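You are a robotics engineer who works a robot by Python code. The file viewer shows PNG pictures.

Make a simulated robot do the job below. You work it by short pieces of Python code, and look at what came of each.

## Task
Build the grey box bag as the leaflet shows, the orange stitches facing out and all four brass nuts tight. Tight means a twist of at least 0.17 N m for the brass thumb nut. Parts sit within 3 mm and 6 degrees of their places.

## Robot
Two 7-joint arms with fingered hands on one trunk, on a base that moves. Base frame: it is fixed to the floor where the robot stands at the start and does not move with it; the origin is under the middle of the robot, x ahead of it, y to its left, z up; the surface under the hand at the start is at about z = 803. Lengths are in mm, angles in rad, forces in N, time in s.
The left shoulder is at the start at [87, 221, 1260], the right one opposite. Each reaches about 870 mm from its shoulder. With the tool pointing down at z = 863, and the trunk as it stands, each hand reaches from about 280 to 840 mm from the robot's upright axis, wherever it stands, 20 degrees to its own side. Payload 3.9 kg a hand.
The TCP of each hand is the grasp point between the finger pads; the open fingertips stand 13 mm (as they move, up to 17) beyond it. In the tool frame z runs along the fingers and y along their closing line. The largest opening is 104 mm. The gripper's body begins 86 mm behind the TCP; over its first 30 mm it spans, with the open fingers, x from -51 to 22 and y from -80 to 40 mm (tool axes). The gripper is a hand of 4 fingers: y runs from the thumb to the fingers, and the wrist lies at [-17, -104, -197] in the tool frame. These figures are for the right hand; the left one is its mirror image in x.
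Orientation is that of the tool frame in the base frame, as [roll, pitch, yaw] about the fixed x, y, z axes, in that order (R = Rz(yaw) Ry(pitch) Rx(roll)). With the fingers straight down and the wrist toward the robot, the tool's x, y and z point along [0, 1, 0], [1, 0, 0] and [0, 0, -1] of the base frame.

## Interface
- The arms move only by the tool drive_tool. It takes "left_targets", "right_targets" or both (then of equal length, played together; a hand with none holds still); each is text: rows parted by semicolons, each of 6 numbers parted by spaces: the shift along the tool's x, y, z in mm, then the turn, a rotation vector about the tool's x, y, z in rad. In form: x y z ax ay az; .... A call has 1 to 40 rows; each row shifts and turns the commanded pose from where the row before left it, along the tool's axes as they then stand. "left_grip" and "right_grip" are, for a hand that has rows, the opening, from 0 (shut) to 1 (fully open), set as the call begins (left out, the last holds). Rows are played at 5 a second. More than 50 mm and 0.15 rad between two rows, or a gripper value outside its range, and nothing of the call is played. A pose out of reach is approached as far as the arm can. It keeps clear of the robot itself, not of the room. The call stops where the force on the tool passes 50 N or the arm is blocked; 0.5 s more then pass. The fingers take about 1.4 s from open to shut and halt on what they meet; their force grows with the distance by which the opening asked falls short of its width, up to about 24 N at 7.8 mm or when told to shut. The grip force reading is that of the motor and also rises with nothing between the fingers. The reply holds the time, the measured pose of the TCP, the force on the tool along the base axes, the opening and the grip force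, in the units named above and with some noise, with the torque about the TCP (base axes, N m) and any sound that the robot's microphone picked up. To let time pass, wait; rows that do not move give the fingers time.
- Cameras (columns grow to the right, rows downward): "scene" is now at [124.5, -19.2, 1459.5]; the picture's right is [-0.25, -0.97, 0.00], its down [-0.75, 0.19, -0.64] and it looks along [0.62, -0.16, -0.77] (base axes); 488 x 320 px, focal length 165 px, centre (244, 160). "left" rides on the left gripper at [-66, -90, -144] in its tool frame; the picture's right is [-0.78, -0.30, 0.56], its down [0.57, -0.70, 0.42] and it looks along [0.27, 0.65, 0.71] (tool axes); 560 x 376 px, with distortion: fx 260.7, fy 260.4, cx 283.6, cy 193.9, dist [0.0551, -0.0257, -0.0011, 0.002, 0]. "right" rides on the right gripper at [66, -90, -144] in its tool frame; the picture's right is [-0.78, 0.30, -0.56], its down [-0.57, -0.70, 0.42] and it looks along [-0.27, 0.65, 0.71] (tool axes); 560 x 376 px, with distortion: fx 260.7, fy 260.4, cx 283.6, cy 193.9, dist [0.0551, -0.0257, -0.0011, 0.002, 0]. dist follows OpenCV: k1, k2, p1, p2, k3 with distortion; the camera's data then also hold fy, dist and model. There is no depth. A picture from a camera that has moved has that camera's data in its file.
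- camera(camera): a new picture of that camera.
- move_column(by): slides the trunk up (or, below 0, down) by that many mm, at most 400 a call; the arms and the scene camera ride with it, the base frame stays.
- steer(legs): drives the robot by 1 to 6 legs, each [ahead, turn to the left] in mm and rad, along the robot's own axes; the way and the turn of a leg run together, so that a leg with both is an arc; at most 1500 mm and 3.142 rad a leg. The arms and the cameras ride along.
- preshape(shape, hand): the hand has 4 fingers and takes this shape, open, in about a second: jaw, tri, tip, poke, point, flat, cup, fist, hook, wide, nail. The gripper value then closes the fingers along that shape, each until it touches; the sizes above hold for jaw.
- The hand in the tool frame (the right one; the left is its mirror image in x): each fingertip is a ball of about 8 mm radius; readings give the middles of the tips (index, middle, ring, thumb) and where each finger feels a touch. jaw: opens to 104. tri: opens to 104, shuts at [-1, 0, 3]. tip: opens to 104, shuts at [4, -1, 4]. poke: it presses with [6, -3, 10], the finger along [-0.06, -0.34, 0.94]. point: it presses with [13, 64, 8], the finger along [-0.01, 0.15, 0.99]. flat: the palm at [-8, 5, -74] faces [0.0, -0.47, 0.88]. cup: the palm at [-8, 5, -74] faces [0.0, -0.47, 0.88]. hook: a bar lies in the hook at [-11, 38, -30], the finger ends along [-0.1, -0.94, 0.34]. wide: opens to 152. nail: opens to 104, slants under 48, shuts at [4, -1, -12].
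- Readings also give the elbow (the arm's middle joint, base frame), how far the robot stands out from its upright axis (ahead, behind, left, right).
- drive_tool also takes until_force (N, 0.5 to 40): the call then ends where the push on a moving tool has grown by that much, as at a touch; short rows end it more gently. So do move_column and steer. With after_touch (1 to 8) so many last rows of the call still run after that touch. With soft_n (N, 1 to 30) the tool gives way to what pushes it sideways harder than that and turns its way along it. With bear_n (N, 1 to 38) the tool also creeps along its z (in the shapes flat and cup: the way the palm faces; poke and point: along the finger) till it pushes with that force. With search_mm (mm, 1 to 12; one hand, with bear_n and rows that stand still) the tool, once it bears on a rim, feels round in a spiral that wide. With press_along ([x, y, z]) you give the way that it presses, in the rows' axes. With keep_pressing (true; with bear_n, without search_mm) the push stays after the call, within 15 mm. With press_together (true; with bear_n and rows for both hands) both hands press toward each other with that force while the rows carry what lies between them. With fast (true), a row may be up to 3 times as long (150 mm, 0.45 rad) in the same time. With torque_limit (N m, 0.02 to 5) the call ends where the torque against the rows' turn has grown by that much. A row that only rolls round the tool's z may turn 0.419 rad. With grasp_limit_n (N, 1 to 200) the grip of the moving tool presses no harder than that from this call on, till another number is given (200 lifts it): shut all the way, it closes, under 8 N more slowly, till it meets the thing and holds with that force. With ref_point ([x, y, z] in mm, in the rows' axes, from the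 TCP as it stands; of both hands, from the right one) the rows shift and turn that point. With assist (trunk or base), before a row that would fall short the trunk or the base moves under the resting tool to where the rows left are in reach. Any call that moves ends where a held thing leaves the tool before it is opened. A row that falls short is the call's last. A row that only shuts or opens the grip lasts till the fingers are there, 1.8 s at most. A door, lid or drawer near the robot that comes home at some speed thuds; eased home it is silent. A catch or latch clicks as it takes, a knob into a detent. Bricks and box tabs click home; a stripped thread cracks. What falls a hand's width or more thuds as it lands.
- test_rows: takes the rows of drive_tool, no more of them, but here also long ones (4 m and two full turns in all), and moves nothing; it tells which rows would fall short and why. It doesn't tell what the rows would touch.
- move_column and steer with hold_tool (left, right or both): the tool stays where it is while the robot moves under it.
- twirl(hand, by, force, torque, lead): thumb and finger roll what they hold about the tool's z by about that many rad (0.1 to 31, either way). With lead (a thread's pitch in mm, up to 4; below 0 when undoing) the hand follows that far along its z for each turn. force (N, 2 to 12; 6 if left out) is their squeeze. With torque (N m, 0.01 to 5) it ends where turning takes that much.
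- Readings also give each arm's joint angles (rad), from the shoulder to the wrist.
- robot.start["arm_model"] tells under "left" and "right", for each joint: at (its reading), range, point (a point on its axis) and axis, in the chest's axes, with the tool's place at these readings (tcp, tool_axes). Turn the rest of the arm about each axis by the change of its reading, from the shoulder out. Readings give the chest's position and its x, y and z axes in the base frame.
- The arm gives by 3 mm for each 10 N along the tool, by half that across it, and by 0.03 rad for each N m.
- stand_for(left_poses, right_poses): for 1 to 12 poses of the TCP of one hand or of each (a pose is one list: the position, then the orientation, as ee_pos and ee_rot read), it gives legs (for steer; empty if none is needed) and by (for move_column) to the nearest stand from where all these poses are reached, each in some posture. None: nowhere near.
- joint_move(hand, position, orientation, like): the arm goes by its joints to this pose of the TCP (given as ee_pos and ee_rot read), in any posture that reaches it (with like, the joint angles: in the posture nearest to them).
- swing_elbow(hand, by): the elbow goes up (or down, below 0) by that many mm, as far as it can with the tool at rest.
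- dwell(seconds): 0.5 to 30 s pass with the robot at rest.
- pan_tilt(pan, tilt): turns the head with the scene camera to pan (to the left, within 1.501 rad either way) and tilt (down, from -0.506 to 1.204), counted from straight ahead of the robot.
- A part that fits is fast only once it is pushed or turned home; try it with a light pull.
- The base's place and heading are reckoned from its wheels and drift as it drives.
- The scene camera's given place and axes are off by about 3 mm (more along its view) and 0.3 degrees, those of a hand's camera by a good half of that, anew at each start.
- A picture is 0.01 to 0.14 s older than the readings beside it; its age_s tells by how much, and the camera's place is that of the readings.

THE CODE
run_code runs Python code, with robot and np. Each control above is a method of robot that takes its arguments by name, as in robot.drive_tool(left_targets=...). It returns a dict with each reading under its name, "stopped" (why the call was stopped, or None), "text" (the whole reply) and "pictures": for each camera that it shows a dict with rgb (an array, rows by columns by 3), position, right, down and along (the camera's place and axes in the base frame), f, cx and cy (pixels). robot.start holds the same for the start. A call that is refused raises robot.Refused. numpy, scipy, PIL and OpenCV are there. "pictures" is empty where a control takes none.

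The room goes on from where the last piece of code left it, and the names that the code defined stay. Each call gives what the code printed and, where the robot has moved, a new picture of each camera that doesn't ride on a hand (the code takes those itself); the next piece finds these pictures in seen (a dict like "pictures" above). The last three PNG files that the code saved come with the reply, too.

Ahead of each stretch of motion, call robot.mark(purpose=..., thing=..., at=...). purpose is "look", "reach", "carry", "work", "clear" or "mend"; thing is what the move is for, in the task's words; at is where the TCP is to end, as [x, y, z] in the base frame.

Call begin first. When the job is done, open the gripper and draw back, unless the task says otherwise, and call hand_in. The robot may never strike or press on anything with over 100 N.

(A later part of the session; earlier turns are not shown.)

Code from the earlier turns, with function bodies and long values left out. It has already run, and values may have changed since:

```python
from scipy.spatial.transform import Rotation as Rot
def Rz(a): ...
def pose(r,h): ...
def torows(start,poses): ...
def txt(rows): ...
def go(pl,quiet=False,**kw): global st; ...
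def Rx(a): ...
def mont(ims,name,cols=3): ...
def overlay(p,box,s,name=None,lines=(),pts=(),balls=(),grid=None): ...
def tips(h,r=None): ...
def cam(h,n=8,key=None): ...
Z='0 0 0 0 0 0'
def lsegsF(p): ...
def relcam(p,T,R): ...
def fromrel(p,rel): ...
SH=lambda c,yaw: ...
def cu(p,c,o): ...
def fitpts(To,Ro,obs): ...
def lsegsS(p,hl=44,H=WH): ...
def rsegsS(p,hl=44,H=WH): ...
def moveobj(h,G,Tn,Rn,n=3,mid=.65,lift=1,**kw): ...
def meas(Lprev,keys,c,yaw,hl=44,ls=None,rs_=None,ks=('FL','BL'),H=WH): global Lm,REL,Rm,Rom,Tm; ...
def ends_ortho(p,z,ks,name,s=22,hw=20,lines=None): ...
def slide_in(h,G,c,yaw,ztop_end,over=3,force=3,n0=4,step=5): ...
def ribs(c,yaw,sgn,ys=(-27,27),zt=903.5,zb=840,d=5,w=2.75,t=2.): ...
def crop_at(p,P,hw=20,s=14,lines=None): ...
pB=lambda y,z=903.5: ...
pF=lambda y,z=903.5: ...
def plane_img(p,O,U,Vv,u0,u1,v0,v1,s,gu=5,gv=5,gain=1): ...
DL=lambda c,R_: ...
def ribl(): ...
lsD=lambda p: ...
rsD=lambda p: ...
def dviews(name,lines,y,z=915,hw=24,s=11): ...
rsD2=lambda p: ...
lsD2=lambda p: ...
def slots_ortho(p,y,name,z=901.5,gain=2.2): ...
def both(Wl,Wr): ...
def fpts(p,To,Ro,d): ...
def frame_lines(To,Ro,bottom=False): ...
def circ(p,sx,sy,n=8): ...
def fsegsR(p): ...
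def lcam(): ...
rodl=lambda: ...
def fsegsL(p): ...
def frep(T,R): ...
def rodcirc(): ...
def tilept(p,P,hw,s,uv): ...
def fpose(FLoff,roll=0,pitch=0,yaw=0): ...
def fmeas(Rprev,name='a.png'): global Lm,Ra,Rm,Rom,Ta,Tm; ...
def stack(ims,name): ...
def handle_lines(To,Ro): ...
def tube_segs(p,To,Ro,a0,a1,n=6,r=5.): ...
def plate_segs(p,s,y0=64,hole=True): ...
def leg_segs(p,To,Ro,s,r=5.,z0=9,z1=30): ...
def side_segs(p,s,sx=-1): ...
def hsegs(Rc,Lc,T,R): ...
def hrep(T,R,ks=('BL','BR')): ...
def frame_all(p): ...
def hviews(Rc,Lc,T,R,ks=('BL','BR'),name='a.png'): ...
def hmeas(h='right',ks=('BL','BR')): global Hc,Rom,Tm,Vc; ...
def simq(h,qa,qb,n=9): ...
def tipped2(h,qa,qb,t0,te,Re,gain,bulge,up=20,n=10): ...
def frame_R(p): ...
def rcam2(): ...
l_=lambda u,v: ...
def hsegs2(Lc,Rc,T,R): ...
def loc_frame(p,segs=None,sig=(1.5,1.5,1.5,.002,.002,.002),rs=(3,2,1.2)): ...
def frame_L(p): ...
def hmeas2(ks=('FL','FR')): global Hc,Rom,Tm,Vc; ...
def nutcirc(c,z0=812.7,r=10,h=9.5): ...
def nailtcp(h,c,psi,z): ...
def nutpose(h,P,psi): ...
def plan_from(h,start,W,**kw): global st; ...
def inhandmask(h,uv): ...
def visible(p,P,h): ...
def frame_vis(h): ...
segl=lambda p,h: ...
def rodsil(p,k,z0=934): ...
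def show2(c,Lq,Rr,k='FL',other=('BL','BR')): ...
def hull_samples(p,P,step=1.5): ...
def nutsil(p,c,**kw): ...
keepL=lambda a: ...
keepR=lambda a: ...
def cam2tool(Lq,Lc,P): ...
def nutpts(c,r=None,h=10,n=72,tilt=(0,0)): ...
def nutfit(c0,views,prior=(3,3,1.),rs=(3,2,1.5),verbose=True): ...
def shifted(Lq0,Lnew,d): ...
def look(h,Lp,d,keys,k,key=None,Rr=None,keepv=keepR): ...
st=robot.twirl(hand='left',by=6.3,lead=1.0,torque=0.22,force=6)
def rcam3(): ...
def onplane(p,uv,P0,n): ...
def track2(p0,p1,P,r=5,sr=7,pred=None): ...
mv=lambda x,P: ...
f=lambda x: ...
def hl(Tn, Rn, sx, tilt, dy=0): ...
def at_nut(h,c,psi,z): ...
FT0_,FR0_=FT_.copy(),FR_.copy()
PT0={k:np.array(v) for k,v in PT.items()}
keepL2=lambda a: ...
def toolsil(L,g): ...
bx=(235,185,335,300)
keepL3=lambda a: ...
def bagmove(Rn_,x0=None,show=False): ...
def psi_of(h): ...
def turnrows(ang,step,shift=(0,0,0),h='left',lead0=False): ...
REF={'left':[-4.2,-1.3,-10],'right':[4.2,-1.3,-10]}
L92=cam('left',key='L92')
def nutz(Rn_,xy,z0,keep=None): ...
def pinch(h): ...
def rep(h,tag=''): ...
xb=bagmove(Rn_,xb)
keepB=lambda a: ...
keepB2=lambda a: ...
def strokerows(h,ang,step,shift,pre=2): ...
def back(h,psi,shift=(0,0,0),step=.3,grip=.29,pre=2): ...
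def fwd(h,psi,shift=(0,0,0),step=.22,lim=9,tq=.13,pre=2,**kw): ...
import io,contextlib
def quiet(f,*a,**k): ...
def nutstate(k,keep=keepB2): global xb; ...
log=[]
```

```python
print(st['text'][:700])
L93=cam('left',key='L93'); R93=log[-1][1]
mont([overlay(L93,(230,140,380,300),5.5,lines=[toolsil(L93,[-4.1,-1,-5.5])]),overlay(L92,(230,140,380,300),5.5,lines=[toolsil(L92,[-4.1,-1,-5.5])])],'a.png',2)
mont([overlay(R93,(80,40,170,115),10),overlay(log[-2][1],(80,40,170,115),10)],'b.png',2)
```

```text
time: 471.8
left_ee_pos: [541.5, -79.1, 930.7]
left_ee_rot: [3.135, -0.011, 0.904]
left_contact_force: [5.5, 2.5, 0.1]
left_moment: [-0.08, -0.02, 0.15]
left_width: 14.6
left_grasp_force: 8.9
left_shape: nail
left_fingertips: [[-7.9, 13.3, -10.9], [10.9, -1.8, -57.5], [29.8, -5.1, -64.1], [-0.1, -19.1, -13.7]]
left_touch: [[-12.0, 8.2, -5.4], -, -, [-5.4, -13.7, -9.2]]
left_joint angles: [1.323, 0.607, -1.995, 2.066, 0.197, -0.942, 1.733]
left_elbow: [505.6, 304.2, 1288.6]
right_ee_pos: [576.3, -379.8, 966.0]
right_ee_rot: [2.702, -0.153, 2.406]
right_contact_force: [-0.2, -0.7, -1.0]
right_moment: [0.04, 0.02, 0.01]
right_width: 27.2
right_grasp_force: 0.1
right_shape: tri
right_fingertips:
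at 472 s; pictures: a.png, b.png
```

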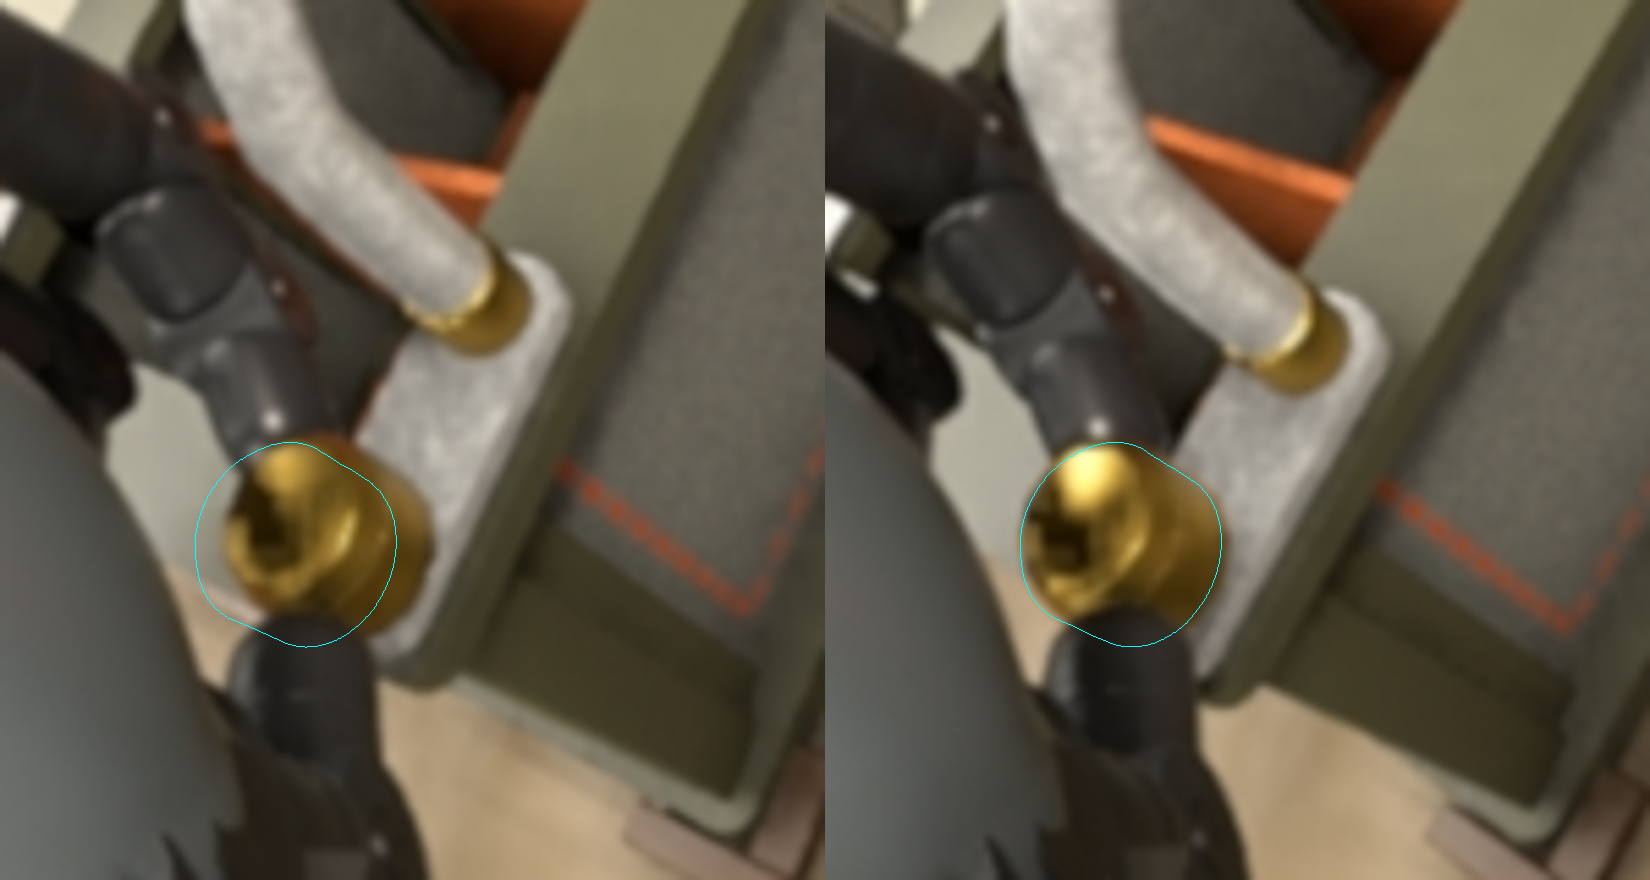

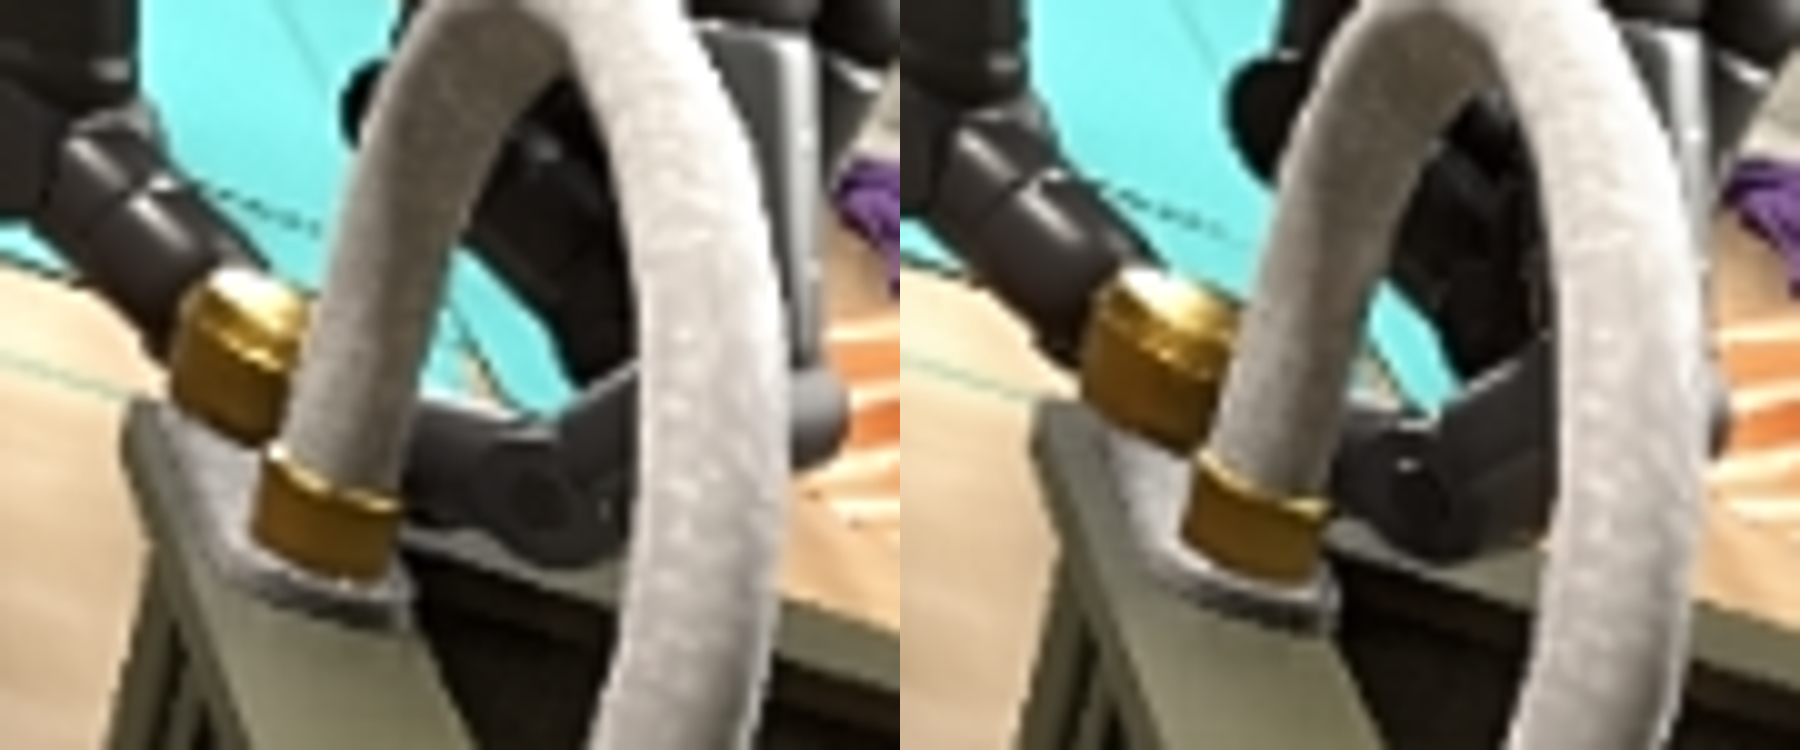

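```python
back('left',32,(-0.8,1.8,-0.8),pre=3,step=.25); rep('left','back')
L94=cam('left',key='L94'); R94=nutstate('FL')
FT_=mv(xb,FT0_)-[0,0,xb[2]]; FR_=Rot.from_rotvec([0,0,xb[5]]).as_matrix()@FR0_
Lq=loc_frame(L94,frame_vis('left'),rs=(4,2.5,1.2),sig=(2,2,2,.002,.002,.002))
tip=FT_+FR_@FR0_.T@(PT0['FLt']-FT0_); print(tip)
keepL4=lambda a:((a>90)&(a<240))|((a>290)&(a<360))
c=nutfit(tip-[0,0,9],[(Lq,keepL4)],prior=(2,2,.2)); g=cam2tool(Lq,L94,c); print('nut in tool',g,st['left_fingertips'])
mont([overlay(L94,bx,6,lines=[toolsil(L94,[-4.1,-1,-5.5]),(toolsil(L94,g),(255,0,255))]),overlay(R94,(80,45,135,105),11)],'a.png',2)
```

```text
back t 474.9 psi 32.2 pinch [533.  -81.  928.9] F [-0.6, 0.2, -0.1] M [0.0, -0.01, -0.02] w 30.1 g 0.0  
   bag [-1.67 -1.01  0.74 -0.05 -0.24 -0.02] nut below tip 8.90
loc_frame [ 0.3  -2.15 -1.17] [-1.02 -2.5  -2.28] [-0.18, 0.3, -0.21, 0.1, -0.05, 0.02]
[532.37 -84.93 943.22]
nut [533.14 -85.17 934.24] bias [0.36] [40]
nut in tool [-5.28 -2.83 -6.52] [[-9.2, 21.9, -10.9], [11.8, -3.3, -46.0], [30.2, -6.6, -53.9], [0.4, -24.8, -13.2]]
at 475 s; pictures: scene, a.png
```

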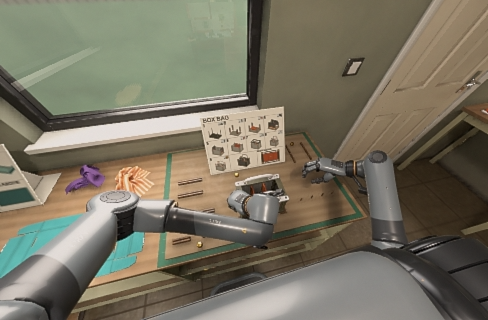

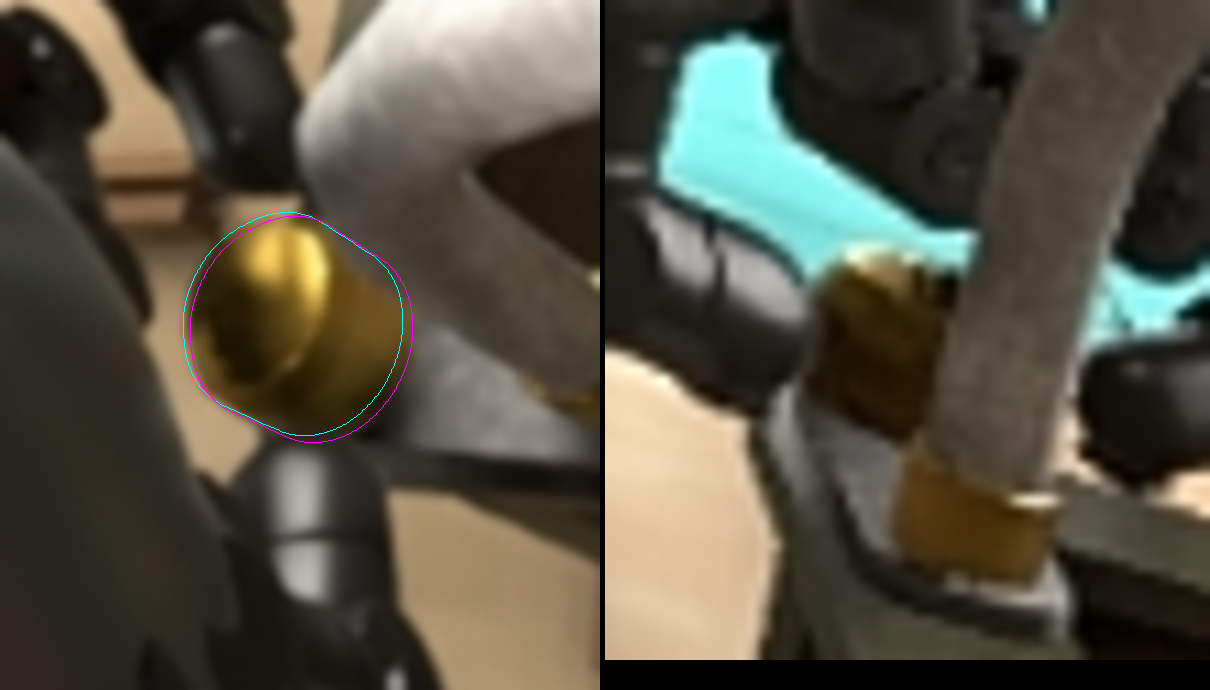

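```python
go({'left_targets':'-0.9 -1.0 0 0 0 0; '+Z+'; '+Z},left_grip=0,grasp_limit_n=17,quiet=True); rep('left','grip'); print(st['left_fingertips'],st.get('left_touch'))
La=cam('left',n=4)
go({'left_targets':'; '.join(['0 0 0 0 0 0.06']*9)},ref_point=REF['left'],torque_limit=0.23,quiet=True); rep('left','turn'); print(st['left_fingertips'],st.get('left_touch'))
Lb=cam('left',n=4); r_=nutstate('FL')
mont([overlay(l,bx,6,lines=[toolsil(l,[-4.1,-1,-5.5])]) for l in (La,Lb)]+[overlay(r_,(80,45,135,105),11)],'a.png',3)
```

```text
grip t 475.9 psi 32.1 pinch [532.6 -81.3 928.5] F [-0.7, 0.1, -0.8] M [-0.01, 0.03, 0.0] w 18.4 g 13.9  
[[-8.2, 12.7, -11.8], [11.2, -2.8, -46.9], [30.5, -6.5, -55.7], [-1.6, -19.2, -14.3]] [[-9.1, 7.3, -12.4], None, None, [-3.9, -13.4, -12.3]]
turn t 478.5 psi 0.8 pinch [533.7 -81.5 928.9] F [0.8, 0.4, 0.5] M [0.02, 0.01, 0.03] w 15.4 g 7.7  
[[-8.2, 12.7, -11.8], [11.0, -2.0, -58.1], [30.0, -5.3, -64.1], [0.3, -17.6, -13.2]] [[-8.9, 7.8, -12.0], None, None, [-3.9, -12.8, -14.5]]
   bag [-1.61 -2.07  0.63 -0.16 -0.11 -0.06] nut below tip 8.93
at 479 s; pictures: scene, a.png
```

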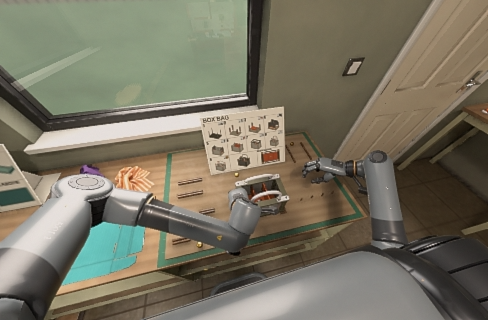

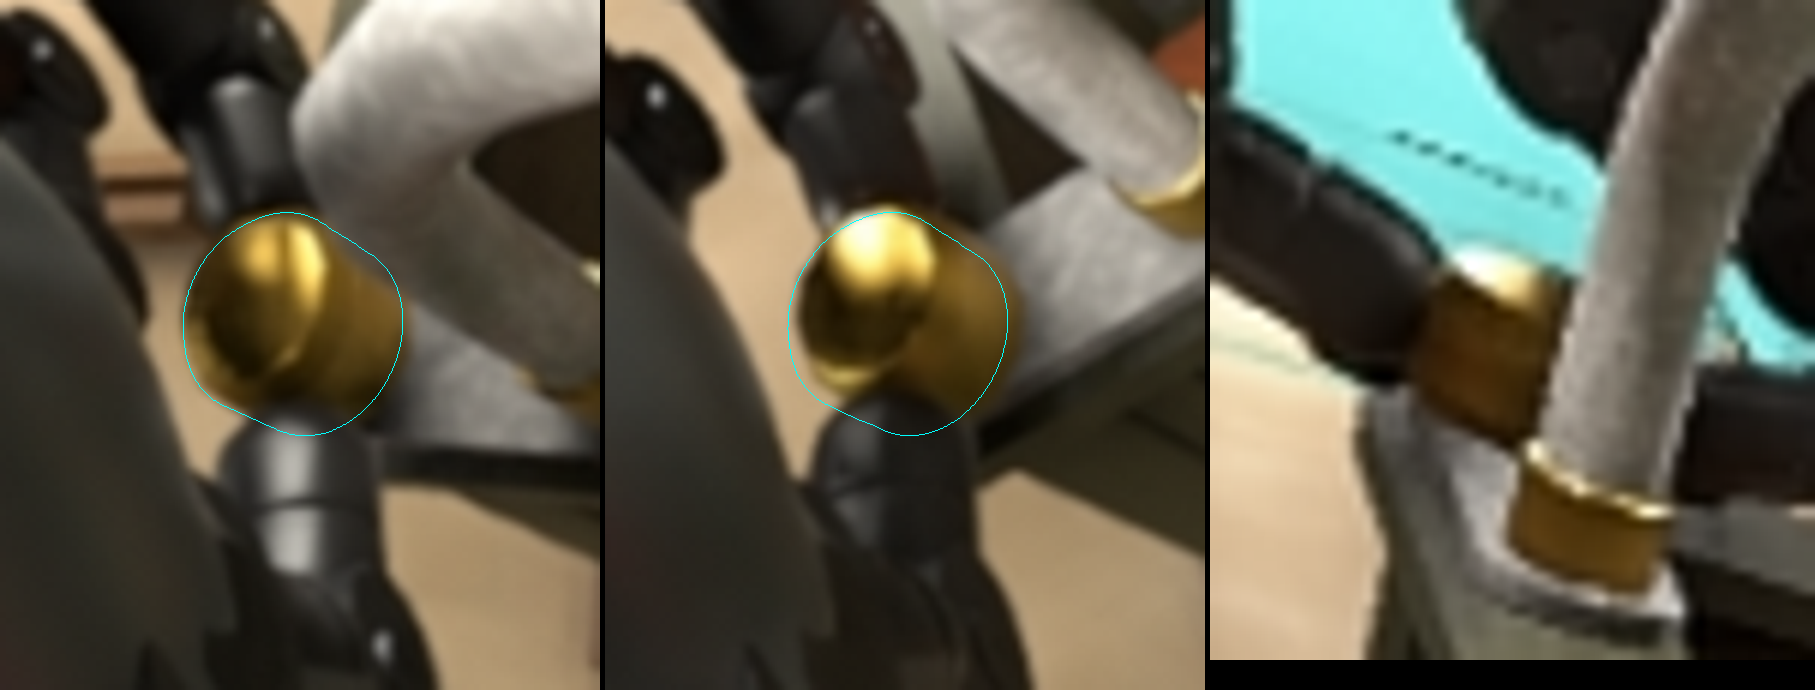

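```python
go({'left_targets':'; '.join(['0 0 0 0 0 0.1']*4)},ref_point=REF['left'],torque_limit=0.2,quiet=True); rep('left','turn'); print(st['left_fingertips'],st.get('left_touch'))
log=[]
for i in range(3):
    if st['stopped'] or st['left_moment'][2]>.1: break
    back('left',46,(0,1.0,0),pre=3); rep('left','back')
    fwd('left',-24,(0,-1.0,0),pre=3,step=.14,lim=14,tq=.2); rep('left','fwd '); print(st['left_fingertips'],st.get('left_touch'))
    log.append((cam('left',n=4),nutstate('FL')))
if log: mont([overlay(l,bx,4,lines=[toolsil(l,[-4.1,-1,-5.5])]) for l,_ in log]+[overlay(r,(90,56,122,92),12) for _,r in log],'a.png',len(log))
```

```text
turn t 479.8 psi -21.9 pinch [534.5 -83.  929.2] F [3.3, 0.0, 0.2] M [-0.01, 0.04, 0.11] w 14.7 g 17.2  
[[-8.0, 13.2, -11.1], [11.0, -2.0, -58.1], [30.0, -5.3, -64.1], [-0.7, -17.9, -13.3]] [[-10.7, 7.7, -8.0], None, None, [-3.9, -13.2, -9.0]]
at 480 s; pictures: scene
```

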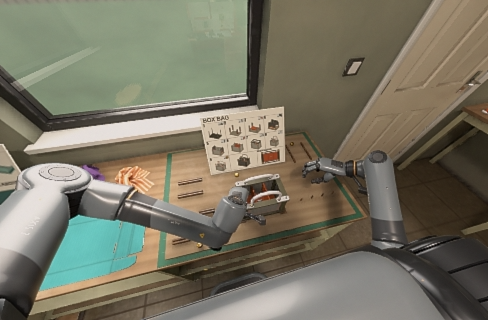

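```python
log=[]
for i in range(3):
    back('left',42,(-0.3,0.8,0.4 if i==0 else 0),pre=3); rep('left','back')
    fwd('left',-4,(0.3,-0.8,0),pre=4,step=.08,lim=17,tq=.22); rep('left','fwd '); print(st['left_fingertips'],st.get('left_touch'))
    log.append((cam('left',n=4),nutstate('FL')))
    if st['stopped'] or st['left_moment'][2]>.1: break
if log: mont([overlay(l,bx,4,lines=[toolsil(l,[-4.1,-1,-5.5])]) for l,_ in log]+[overlay(r,(90,56,122,92),12) for _,r in log],'a.png',len(log))
```

```text
back t 482.6 psi 41.9 pinch [531.7 -80.9 928.7] F [0.6, 1.0, -0.8] M [0.01, 0.0, 0.0] w 31.0 g 0.1  
fwd  t 486.2 psi -3.9 pinch [535.3 -82.5 928.6] F [2.5, -0.7, 0.5] M [0.03, -0.01, 0.03] w 11.3 g 16.9  
[[-8.2, 10.1, -11.5], [11.5, -2.2, -57.3], [30.4, -4.9, -63.5], [-0.3, -17.9, -13.1]] [[-8.4, 6.4, -11.0], None, None, [-1.2, -12.7, -13.3]]
   bag [-1.94 -1.7   0.93 -0.17 -0.23 -0.05] nut below tip 9.07
back t 488.1 psi 42.2 pinch [533.7 -81.5 928. ] F [0.4, 1.1, -0.4] M [0.03, -0.03, 0.02] w 31.0 g 0.0  
fwd  t 491.7 psi -4.2 pinch [534.5 -82.1 928.3] F [3.2, -1.0, 0.3] M [0.02, -0.03, 0.03] w 12.3 g 17.3  
[[-7.8, 11.5, -12.9], [10.4, -2.5, -56.7], [30.8, -4.0, -64.9], [-0.7, -17.8, -13.6]] [[-6.5, 7.0, -10.3], None, None, [-0.7, -13.0, -12.3]]
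   bag [-1.94 -1.78  0.83 -0.13 -0.09 -0.02] nut below tip 9.04
back t 493.6 psi 42.2 pinch [532.9 -82.5 929.5] F [0.5, 0.8, 0.2] M [0.02, -0.03, 0.01] w 30.4 g 0.1  
fwd  t 497.7 psi -4.3 pinch [533.6 -83.5 930.2] F [1.2, -2.1, -0.9] M [0.04, -0.03, 0.04] w 12.6 g 16.9  
[[-7.9, 11.9, -11.6], [11.7, -1.7, -57.5], [30.6, -4.4, -65.3], [0.2, -18.1, -12.7]] [[-7.1, 6.2, -12.2], None, None, [-1.3, -12.9, -14.0]]
   bag [-1.78 -1.03  0.73 -0.14 -0.12 -0.01] nut below tip 9.37
at 498 s; pictures: scene, a.png
```

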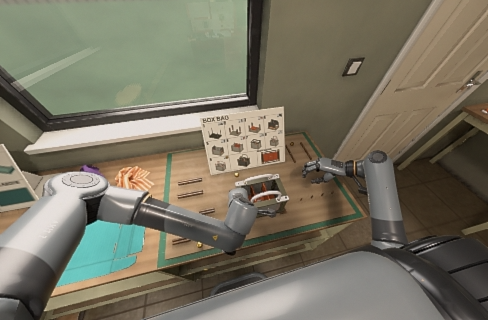

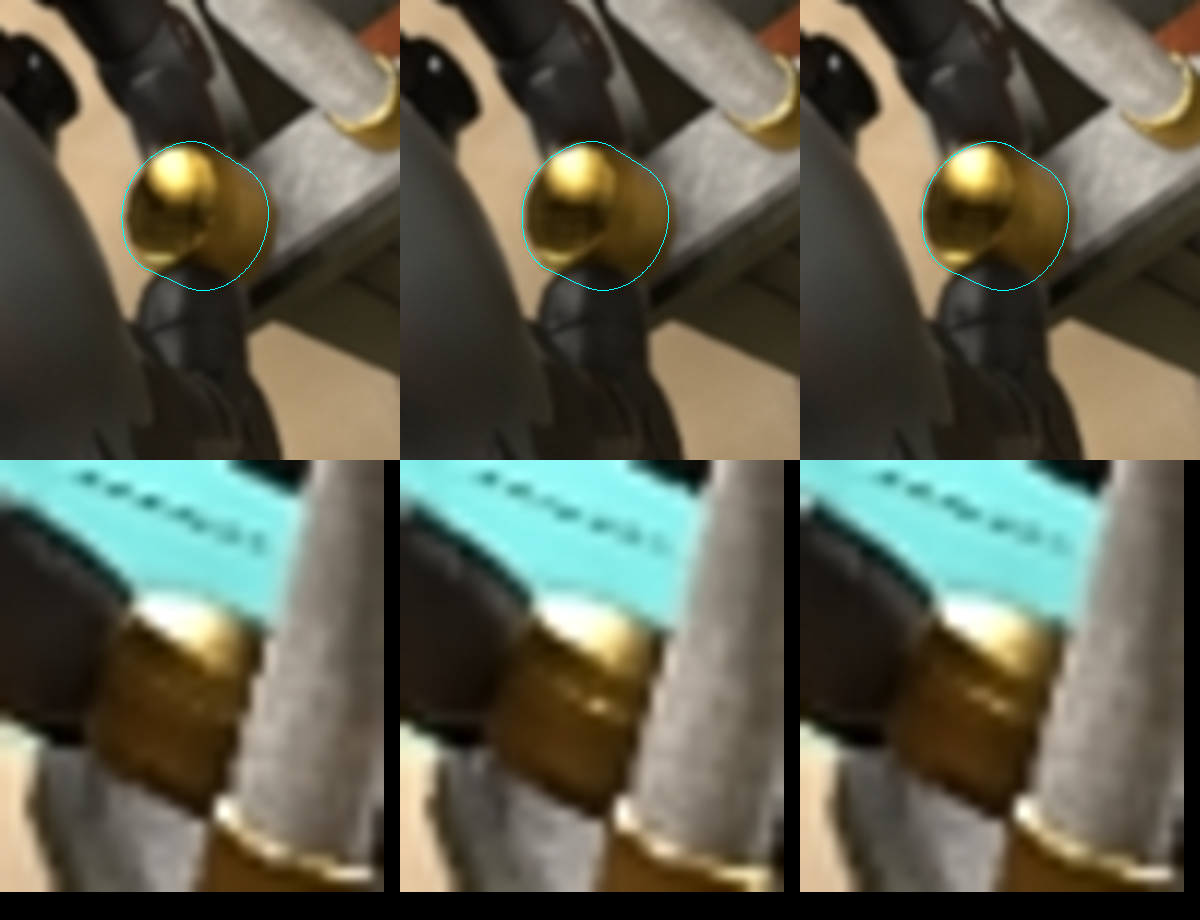

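```python
log=[]
for i in range(5):
    back('left',50,(-0.5,1.0,0.4 if i==0 else 0),pre=3); rep('left','back')
    fwd('left',-8,(0.5,-1.0,0),pre=3,step=.12,lim=17,tq=.2); rep('left','fwd '); print(st['left_fingertips'],st.get('left_touch'))
    log.append((cam('left',n=4),nutstate('FL')))
    if st['stopped'] or st['left_moment'][2]>.1: break
if log: mont([overlay(l,bx,4,lines=[toolsil(l,[-4.1,-1,-5.5])]) for l,_ in log]+[overlay(r,(90,56,122,92),12) for _,r in log],'a.png',len(log))
```

```text
back t 500.2 psi 50.3 pinch [533.2 -81.5 929.6] F [-1.2, -1.2, 1.3] M [-0.04, -0.03, 0.02] w 31.2 g 0.1  
fwd  t 503.0 psi -8.1 pinch [533.  -83.1 929.3] F [0.0, 0.0, 0.4] M [-0.04, -0.04, 0.06] w 14.7 g 7.2  
[[-7.9, 13.7, -12.4], [11.4, -1.6, -56.8], [30.6, -4.9, -65.4], [-1.4, -18.4, -13.2]] [[-4.9, 8.1, -8.9], None, None, [-2.3, -12.5, -15.1]]
   bag [-1.68 -0.88  0.65 -0.1  -0.14 -0.05] nut below tip 9.49
back t 505.0 psi 50.0 pinch [533.8 -82.1 929.8] F [0.3, 1.4, 0.2] M [-0.01, 0.0, 0.03] w 29.8 g 0.1  
fwd  t 508.1 psi -7.9 pinch [534.6 -81.1 929.9] F [1.7, 0.5, 0.0] M [0.0, 0.0, 0.12] w 12.8 g 14.8  
[[-7.2, 11.4, -11.2], [11.6, -2.1, -58.3], [29.8, -3.7, -63.6], [-0.9, -17.9, -13.9]] [[-9.7, 6.8, -3.7], None, None, [-1.0, -12.3, -6.7]]
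   bag [-1.94 -1.43  0.88 -0.03 -0.05 -0.01] nut below tip 9.74
at 508 s; pictures: scene, a.png
```

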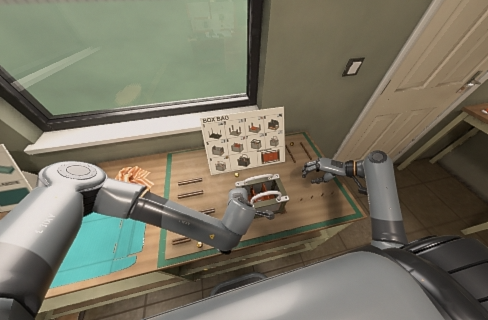

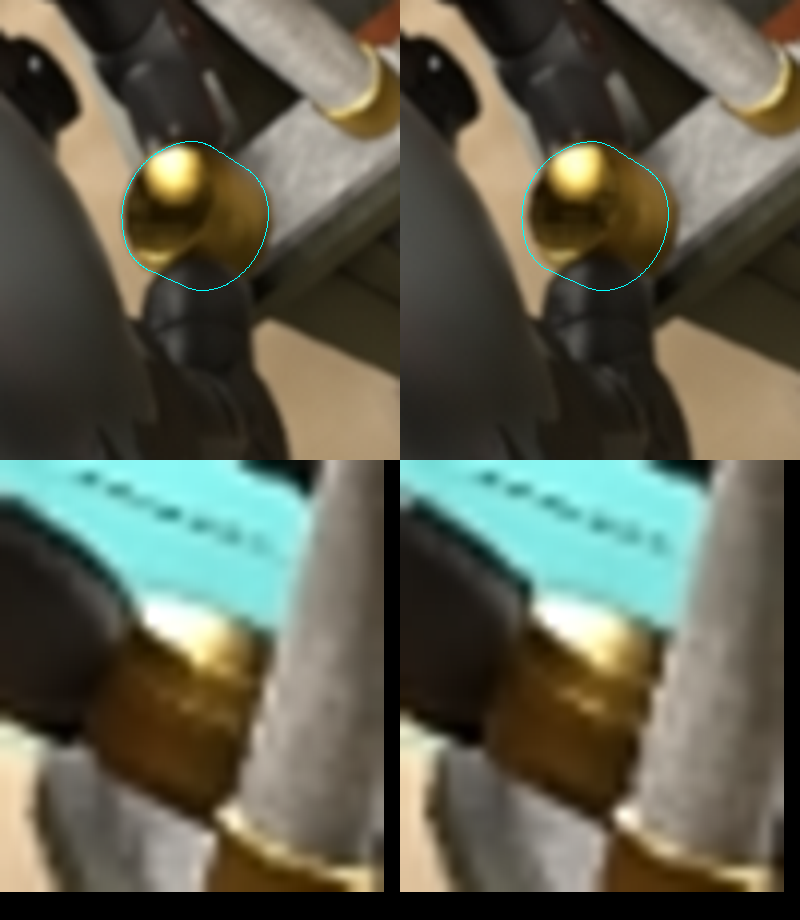

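```python
rows=[Z]
t,R=pose(st,'left'); c0=pinch('left')
P=[]
for s,a in ((.1,0),(.35,.12),(.65,.37),(.9,.63),(1,.88),(1,1)):
    Rn=Rz(33*a)@R; P.append((c0+[0,0,23*s]-Rn@np.array([-4.2,-1.3,0]),Rn))
robot.mark(purpose='reach',thing='brass nut, with the fingertip pinch',at=P[-1][0].tolist())
go({'left_targets':'0 0 0 0 0 -0.01; 0 0 0 0 0 -0.01; '+txt(torows((t,R),P))},left_grip=0.29)
st=robot.preshape(shape='tip',hand='left'); rep('left'); print(st['left_fingertips'])
t,R=pose(st,'left')
go({'left_targets':strokerows('left',np.radians(psi_of('left')-38),.08,(-0.8,-1,-5),pre=2)},ref_point=REF['left'],left_grip=0.3); print(st['left_fingertips'],tips('left')[[0,3]])
L95=cam('left',key='L95'); R95=nutstate('FL')
Lq=loc_frame(L95,frame_vis('left'),rs=(4,2.5,1.2),sig=(2,2,2,.002,.002,.002))
c=nutfit(tip-[0,0,9.3],[(Lq,keepL4)],prior=(2,2,.2)); g=cam2tool(Lq,L95,c); print('nut in tool',g)
mont([overlay(L95,(235,165,355,300),5,lines=[toolsil(L95,g)],balls=[(c_,8) for c_ in tips('left')[[0,3]]]),overlay(R95,(60,25,160,115),7.5)],'a.png',2)
```

```text
t 510.1 stopped None
left [533.2 -78.2 951.8] [3.14, -0.004, 2.031] F [ 0.  -0.2  0.1] M [0.02, 0.0, -0.03] w 31.1 g 0.1
left joints allow a turn about the tool's z of: [4.189, -0.524]
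 t 511.0 psi 26.3 pinch [533.9 -82.2 951.8] F [-0.2, 0.3, 1.0] M [0.01, -0.01, 0.01] w 95.0 g 0.1  
[[-11.4, 56.5, 2.6], [10.0, -3.4, -45.7], [29.7, -6.2, -54.1], [-0.6, -58.2, 2.0]]
t 512.7 stopped None
left [532.8 -80.5 946.7] [3.14, -0.005, 2.231] F [-0.1 -0.9  0.1] M [-0.02, 0.04, -0.03] w 33.1 g 0.1
left joints allow a turn about the tool's z of: [4.363, -0.349]
[[-9.6, 23.0, 4.3], [10.9, -3.6, -47.2], [29.7, -6.2, -54.1], [0.1, -23.2, 2.0]] [[556.85 -73.96 942.39]
 [514.41 -94.64 944.66]]
   bag [-1.7  -1.21  0.64 -0.11 -0.17 -0.03] nut below tip 9.40
loc_frame [-0.18 -1.88  0.11] [-0.73  0.67 -2.38] [0.01, -0.1, 0.1, -0.03, 0.03]
nut [533.39 -85.05 933.93] bias [0.17] [27]
nut in tool [-2.4  -1.05 12.77]
at 513 s; pictures: scene, a.png
```

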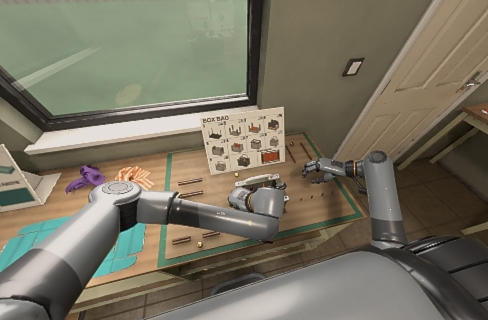

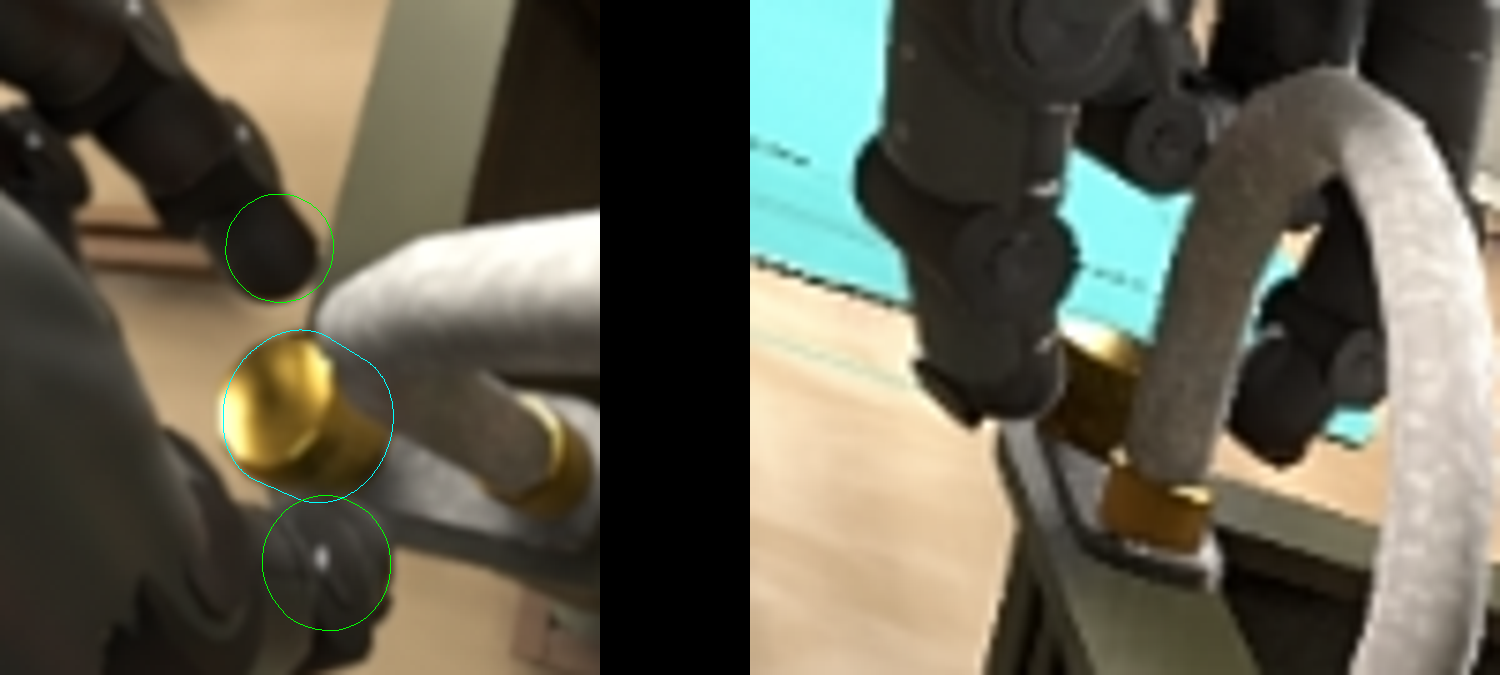

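```python
go({'left_targets':'1.0 -0.2 1.3 0 0 0; 0.9 -0.1 1.2 0 0 0; '+Z},quiet=True); rep('left','pos'); print(st.get('left_touch'))
robot.mark(purpose='work',thing='brass nut',at=pose(st,'left')[0].tolist())
go({'left_targets':Z},left_grip=0,grasp_limit_n=17,quiet=True); rep('left','grip'); print(st['left_fingertips'],st.get('left_touch'))
La=cam('left',n=4); r_=nutstate('FL')
GT=[-4.4,-0.8,10.3]
mont([overlay(La,(245,185,345,300),6,lines=[toolsil(La,GT)],balls=[(c_,8) for c_ in tips('left')[[0,3]]]),overlay(r_,(75,40,145,105),10)],'a.png',2)
```

```text
pos t 513.6 psi 37.8 pinch [532.9 -83.4 944.6] F [-0.4, -0.4, -0.5] M [0.01, 0.0, -0.01] w 33.2 g 0.0  
None
grip t 516.0 psi 37.9 pinch [533.4 -84.1 944.1] F [2.1, -1.9, 0.4] M [0.02, -0.02, 0.05] w 18.1 g 16.7  
[[-8.5, 13.0, 3.2], [10.4, -3.1, -57.3], [30.2, -6.9, -64.1], [1.6, -16.0, 2.5]] [[-7.7, 8.5, 2.6], None, None, [-0.5, -10.7, 1.4]]
   bag [-1.82 -1.08  0.89 -0.11 -0.12 -0.01] nut below tip 9.74
at 516 s; pictures: scene, a.png
```

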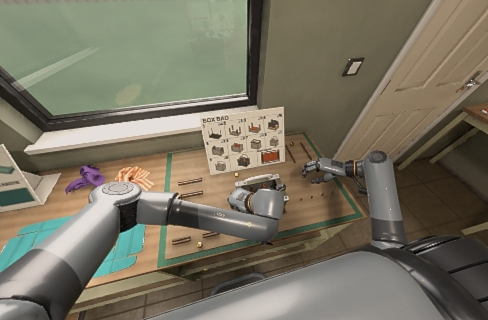

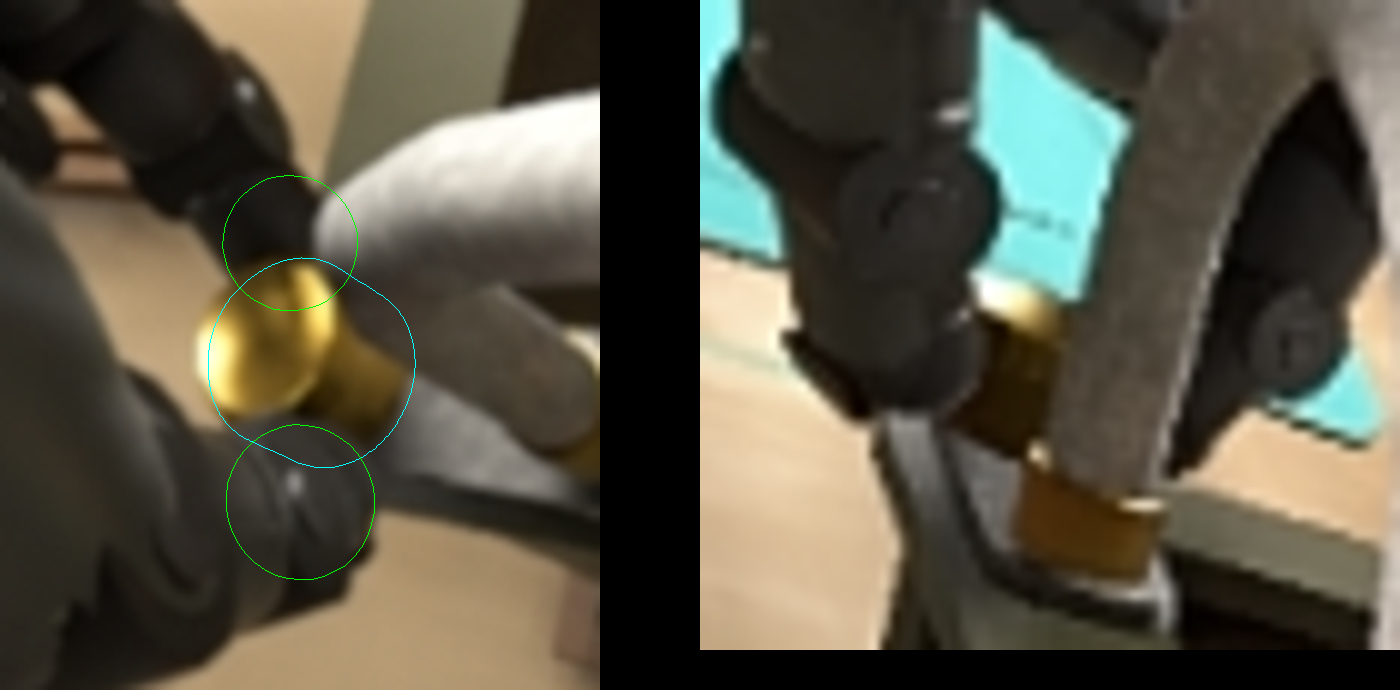

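```python
REF['left']=[-3.6,-1.2,3]
go({'left_targets':strokerows('left',np.radians(50),.08,(0.8,-1.2,0),pre=0)},ref_point=REF['left'],torque_limit=0.22,quiet=True); rep('left','turn'); print(st['left_fingertips'],st.get('left_touch'))
Lb=cam('left',n=4); r_=nutstate('FL')
bt=(245,185,345,300)
mont([overlay(Lb,bt,6,lines=[toolsil(Lb,GT)]),overlay(r_,(75,40,145,105),10)],'a.png',2)
```

```text
turn t 518.7 psi -11.7 pinch [532.6 -81.9 943.7] F [2.0, 1.8, -0.9] M [0.03, -0.05, 0.1] w 18.1 g 17.2  
[[-8.0, 13.5, 3.0], [10.9, -1.5, -57.7], [29.8, -5.0, -64.1], [0.0, -15.9, 1.1]] [[-8.1, 9.1, 2.4], None, None, [-0.5, -10.7, 1.1]]
   bag [-1.83 -0.59  0.77  0.   -0.08  0.03] nut below tip 9.74
at 519 s; pictures: scene, a.png
```

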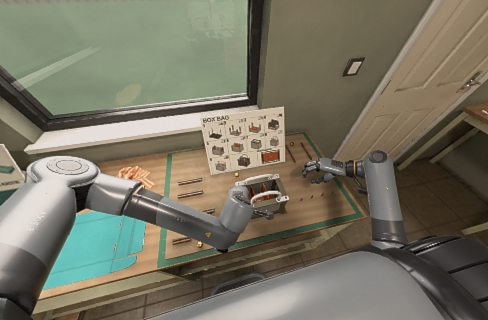

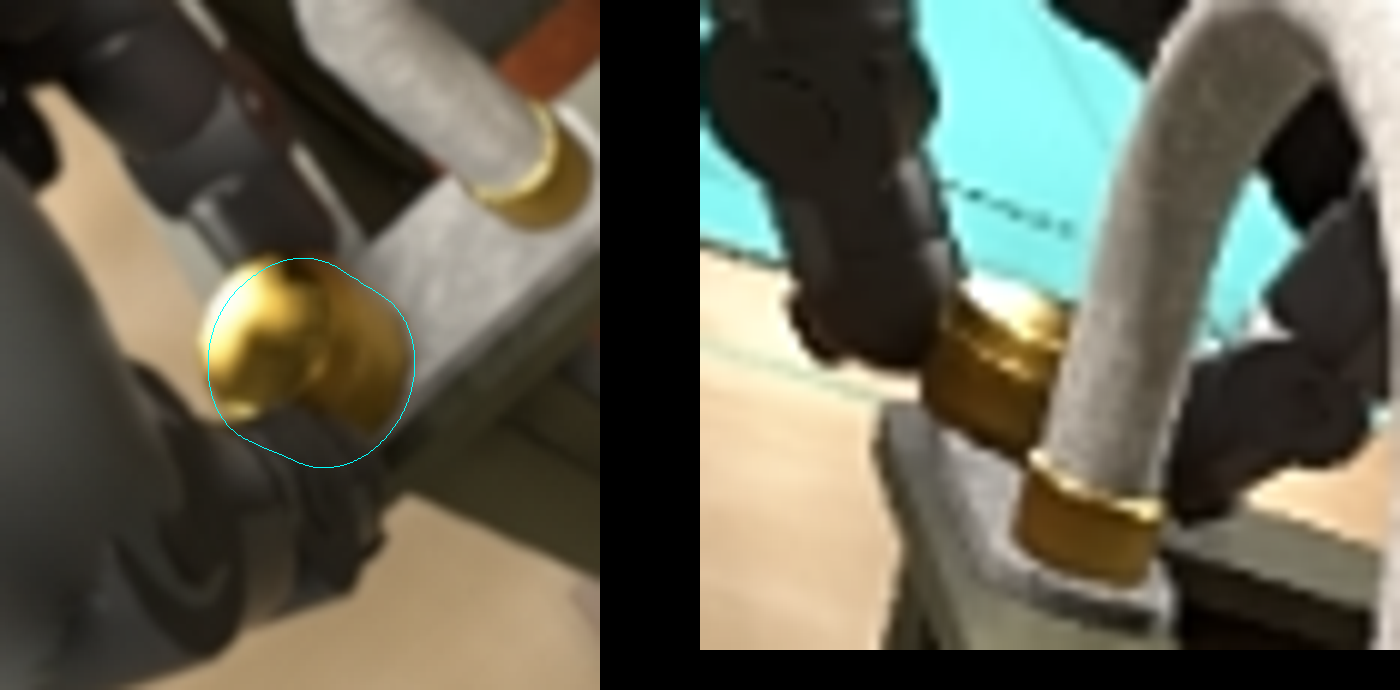

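```python
go({'left_targets':strokerows('left',np.radians(22),.06,(0.6,0.2,0),pre=0)},ref_point=REF['left'],torque_limit=0.13,quiet=True); rep('left','turn'); print(st['left_fingertips'],st.get('left_touch'))
Lc=cam('left',n=8); r_=nutstate('FL')
mont([overlay(Lc,bt,6,lines=[toolsil(Lc,GT)]),overlay(r_,(75,40,145,105),10)],'a.png',2)
```

```text
turn t 520.6 psi -34.1 pinch [533.7 -80.9 944.3] F [2.7, 0.8, 0.1] M [-0.05, -0.15, 0.07] w 16.9 g 17.0  
[[-9.1, 13.0, 2.8], [10.9, -1.5, -57.7], [29.8, -5.0, -64.1], [1.1, -13.3, 1.6]] [[-10.0, 10.7, 6.5], None, None, [-2.1, -9.3, 0.5]]
   bag [-2.04 -1.9   0.93 -0.05 -0.05  0.07] nut below tip 9.78
at 521 s; pictures: scene, a.png
```

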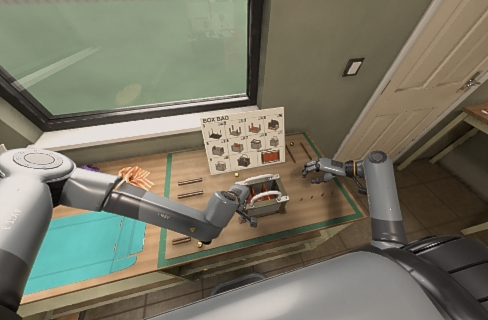

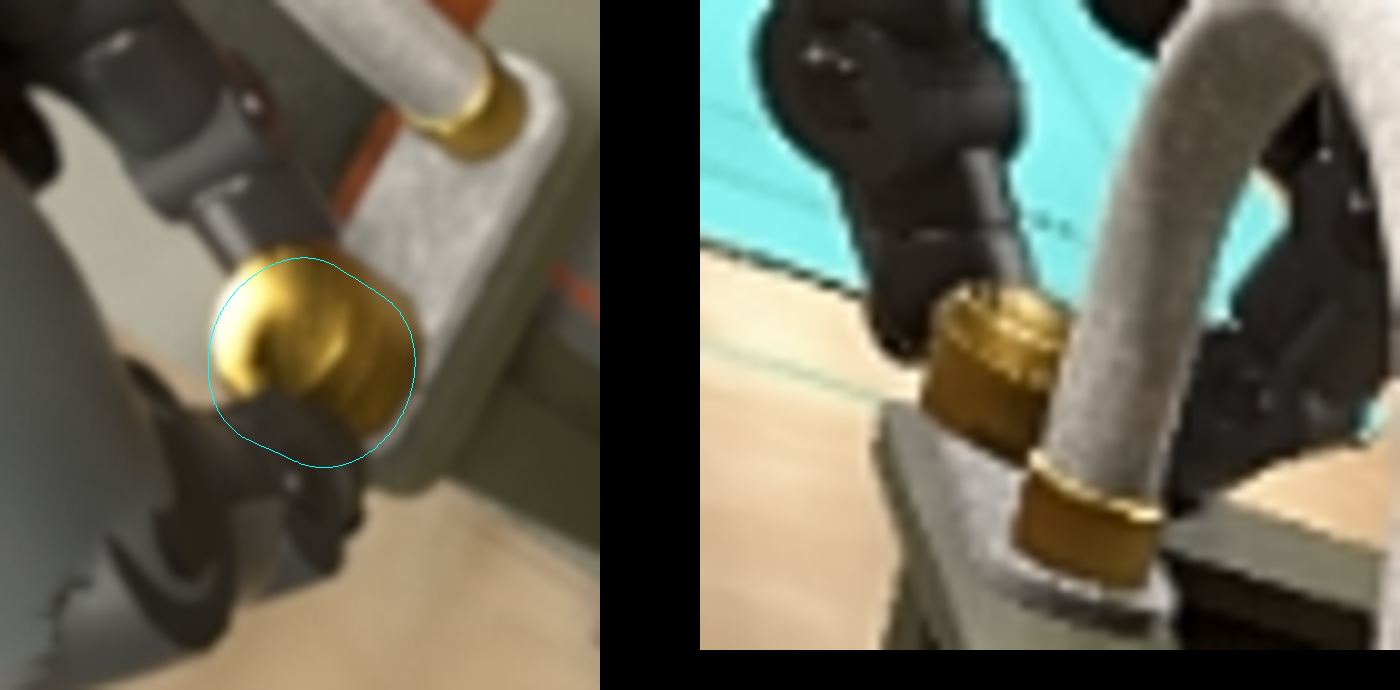

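```python
def arcrows(h,ang,step,shift=(0,0,0),pre=0,tilt=0,ref=None,ease=True):
    # turn about the upright through the pinch (ang>0 clockwise from above), with a tilt about tool x added on the way
    ref=np.array(REF[h] if ref is None else ref,float); t,R=pose(st,h); c0=t+R@ref
    n=int(np.ceil(abs(ang)/step))+(1 if ease else 0); w=np.r_[.5,np.ones(n-2),.5] if ease else np.ones(n); tiny=0.012*np.sign(ang)
    a=np.cumsum(np.r_[[tiny]*pre,w/w.sum()*(ang-pre*tiny)]); P=[]
    for k in a:
        s=k/ang; Rn=Rz(-np.degrees(k))@R@Rx(tilt*s); P.append((c0+np.array(shift,float)*s-Rn@ref,Rn))
    return txt(torows((t,R),P))
rows=arcrows('left',np.radians(psi_of('left')-36),.14,(-1.4,0,-2.0),pre=3,tilt=-3)
go({'left_targets':rows+'; '+Z},left_grip=0.29,quiet=True); rep('left','back'); print(st['left_fingertips'],tips('left')[[0,3]],st.get('left_touch'))
L96=cam('left',key='L96'); R96=nutstate('FL')
Lq=loc_frame(L96,frame_vis('left'),rs=(4,2.5,1.2),sig=(2,2,2,.002,.002,.002))
c=nutfit(tip-[0,0,9.3],[(Lq,keepL4)],prior=(2,2,.2)); g=cam2tool(Lq,L96,c); print('nut in tool',g)
mont([overlay(L96,(235,165,355,300),5,lines=[toolsil(L96,g)],balls=[(c_,8) for c_ in tips('left')[[0,3]]]),overlay(R96,(70,35,150,105),9.5)],'a.png',2)
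```

```text
back t 524.2 psi 35.8 pinch [529.9 -82.4 944.9] F [-0.3, 0.0, -0.5] M [-0.02, 0.02, 0.02] w 28.6 g 0.0  
[[-9.4, 21.9, 4.8], [10.8, -3.1, -46.6], [30.1, -7.1, -53.7], [0.3, -23.9, 2.7]] [[552.24 -73.44 941.41]
 [509.39 -92.4  940.91]] None
   bag [-1.78 -1.6   0.52 -0.11 -0.13 -0.05] nut below tip 9.30
loc_frame [ 0.58 -1.08 -1.02] [ 0.31 -1.9  -3.2 ] [-0.16, 0.24, -0.19, 0.1, -0.05, 0.05]
nut [533.14 -85.35 933.94] bias [0.37] [33]
nut in tool [-6.28 -1.19 10.05]
at 524 s; pictures: scene, a.png
```

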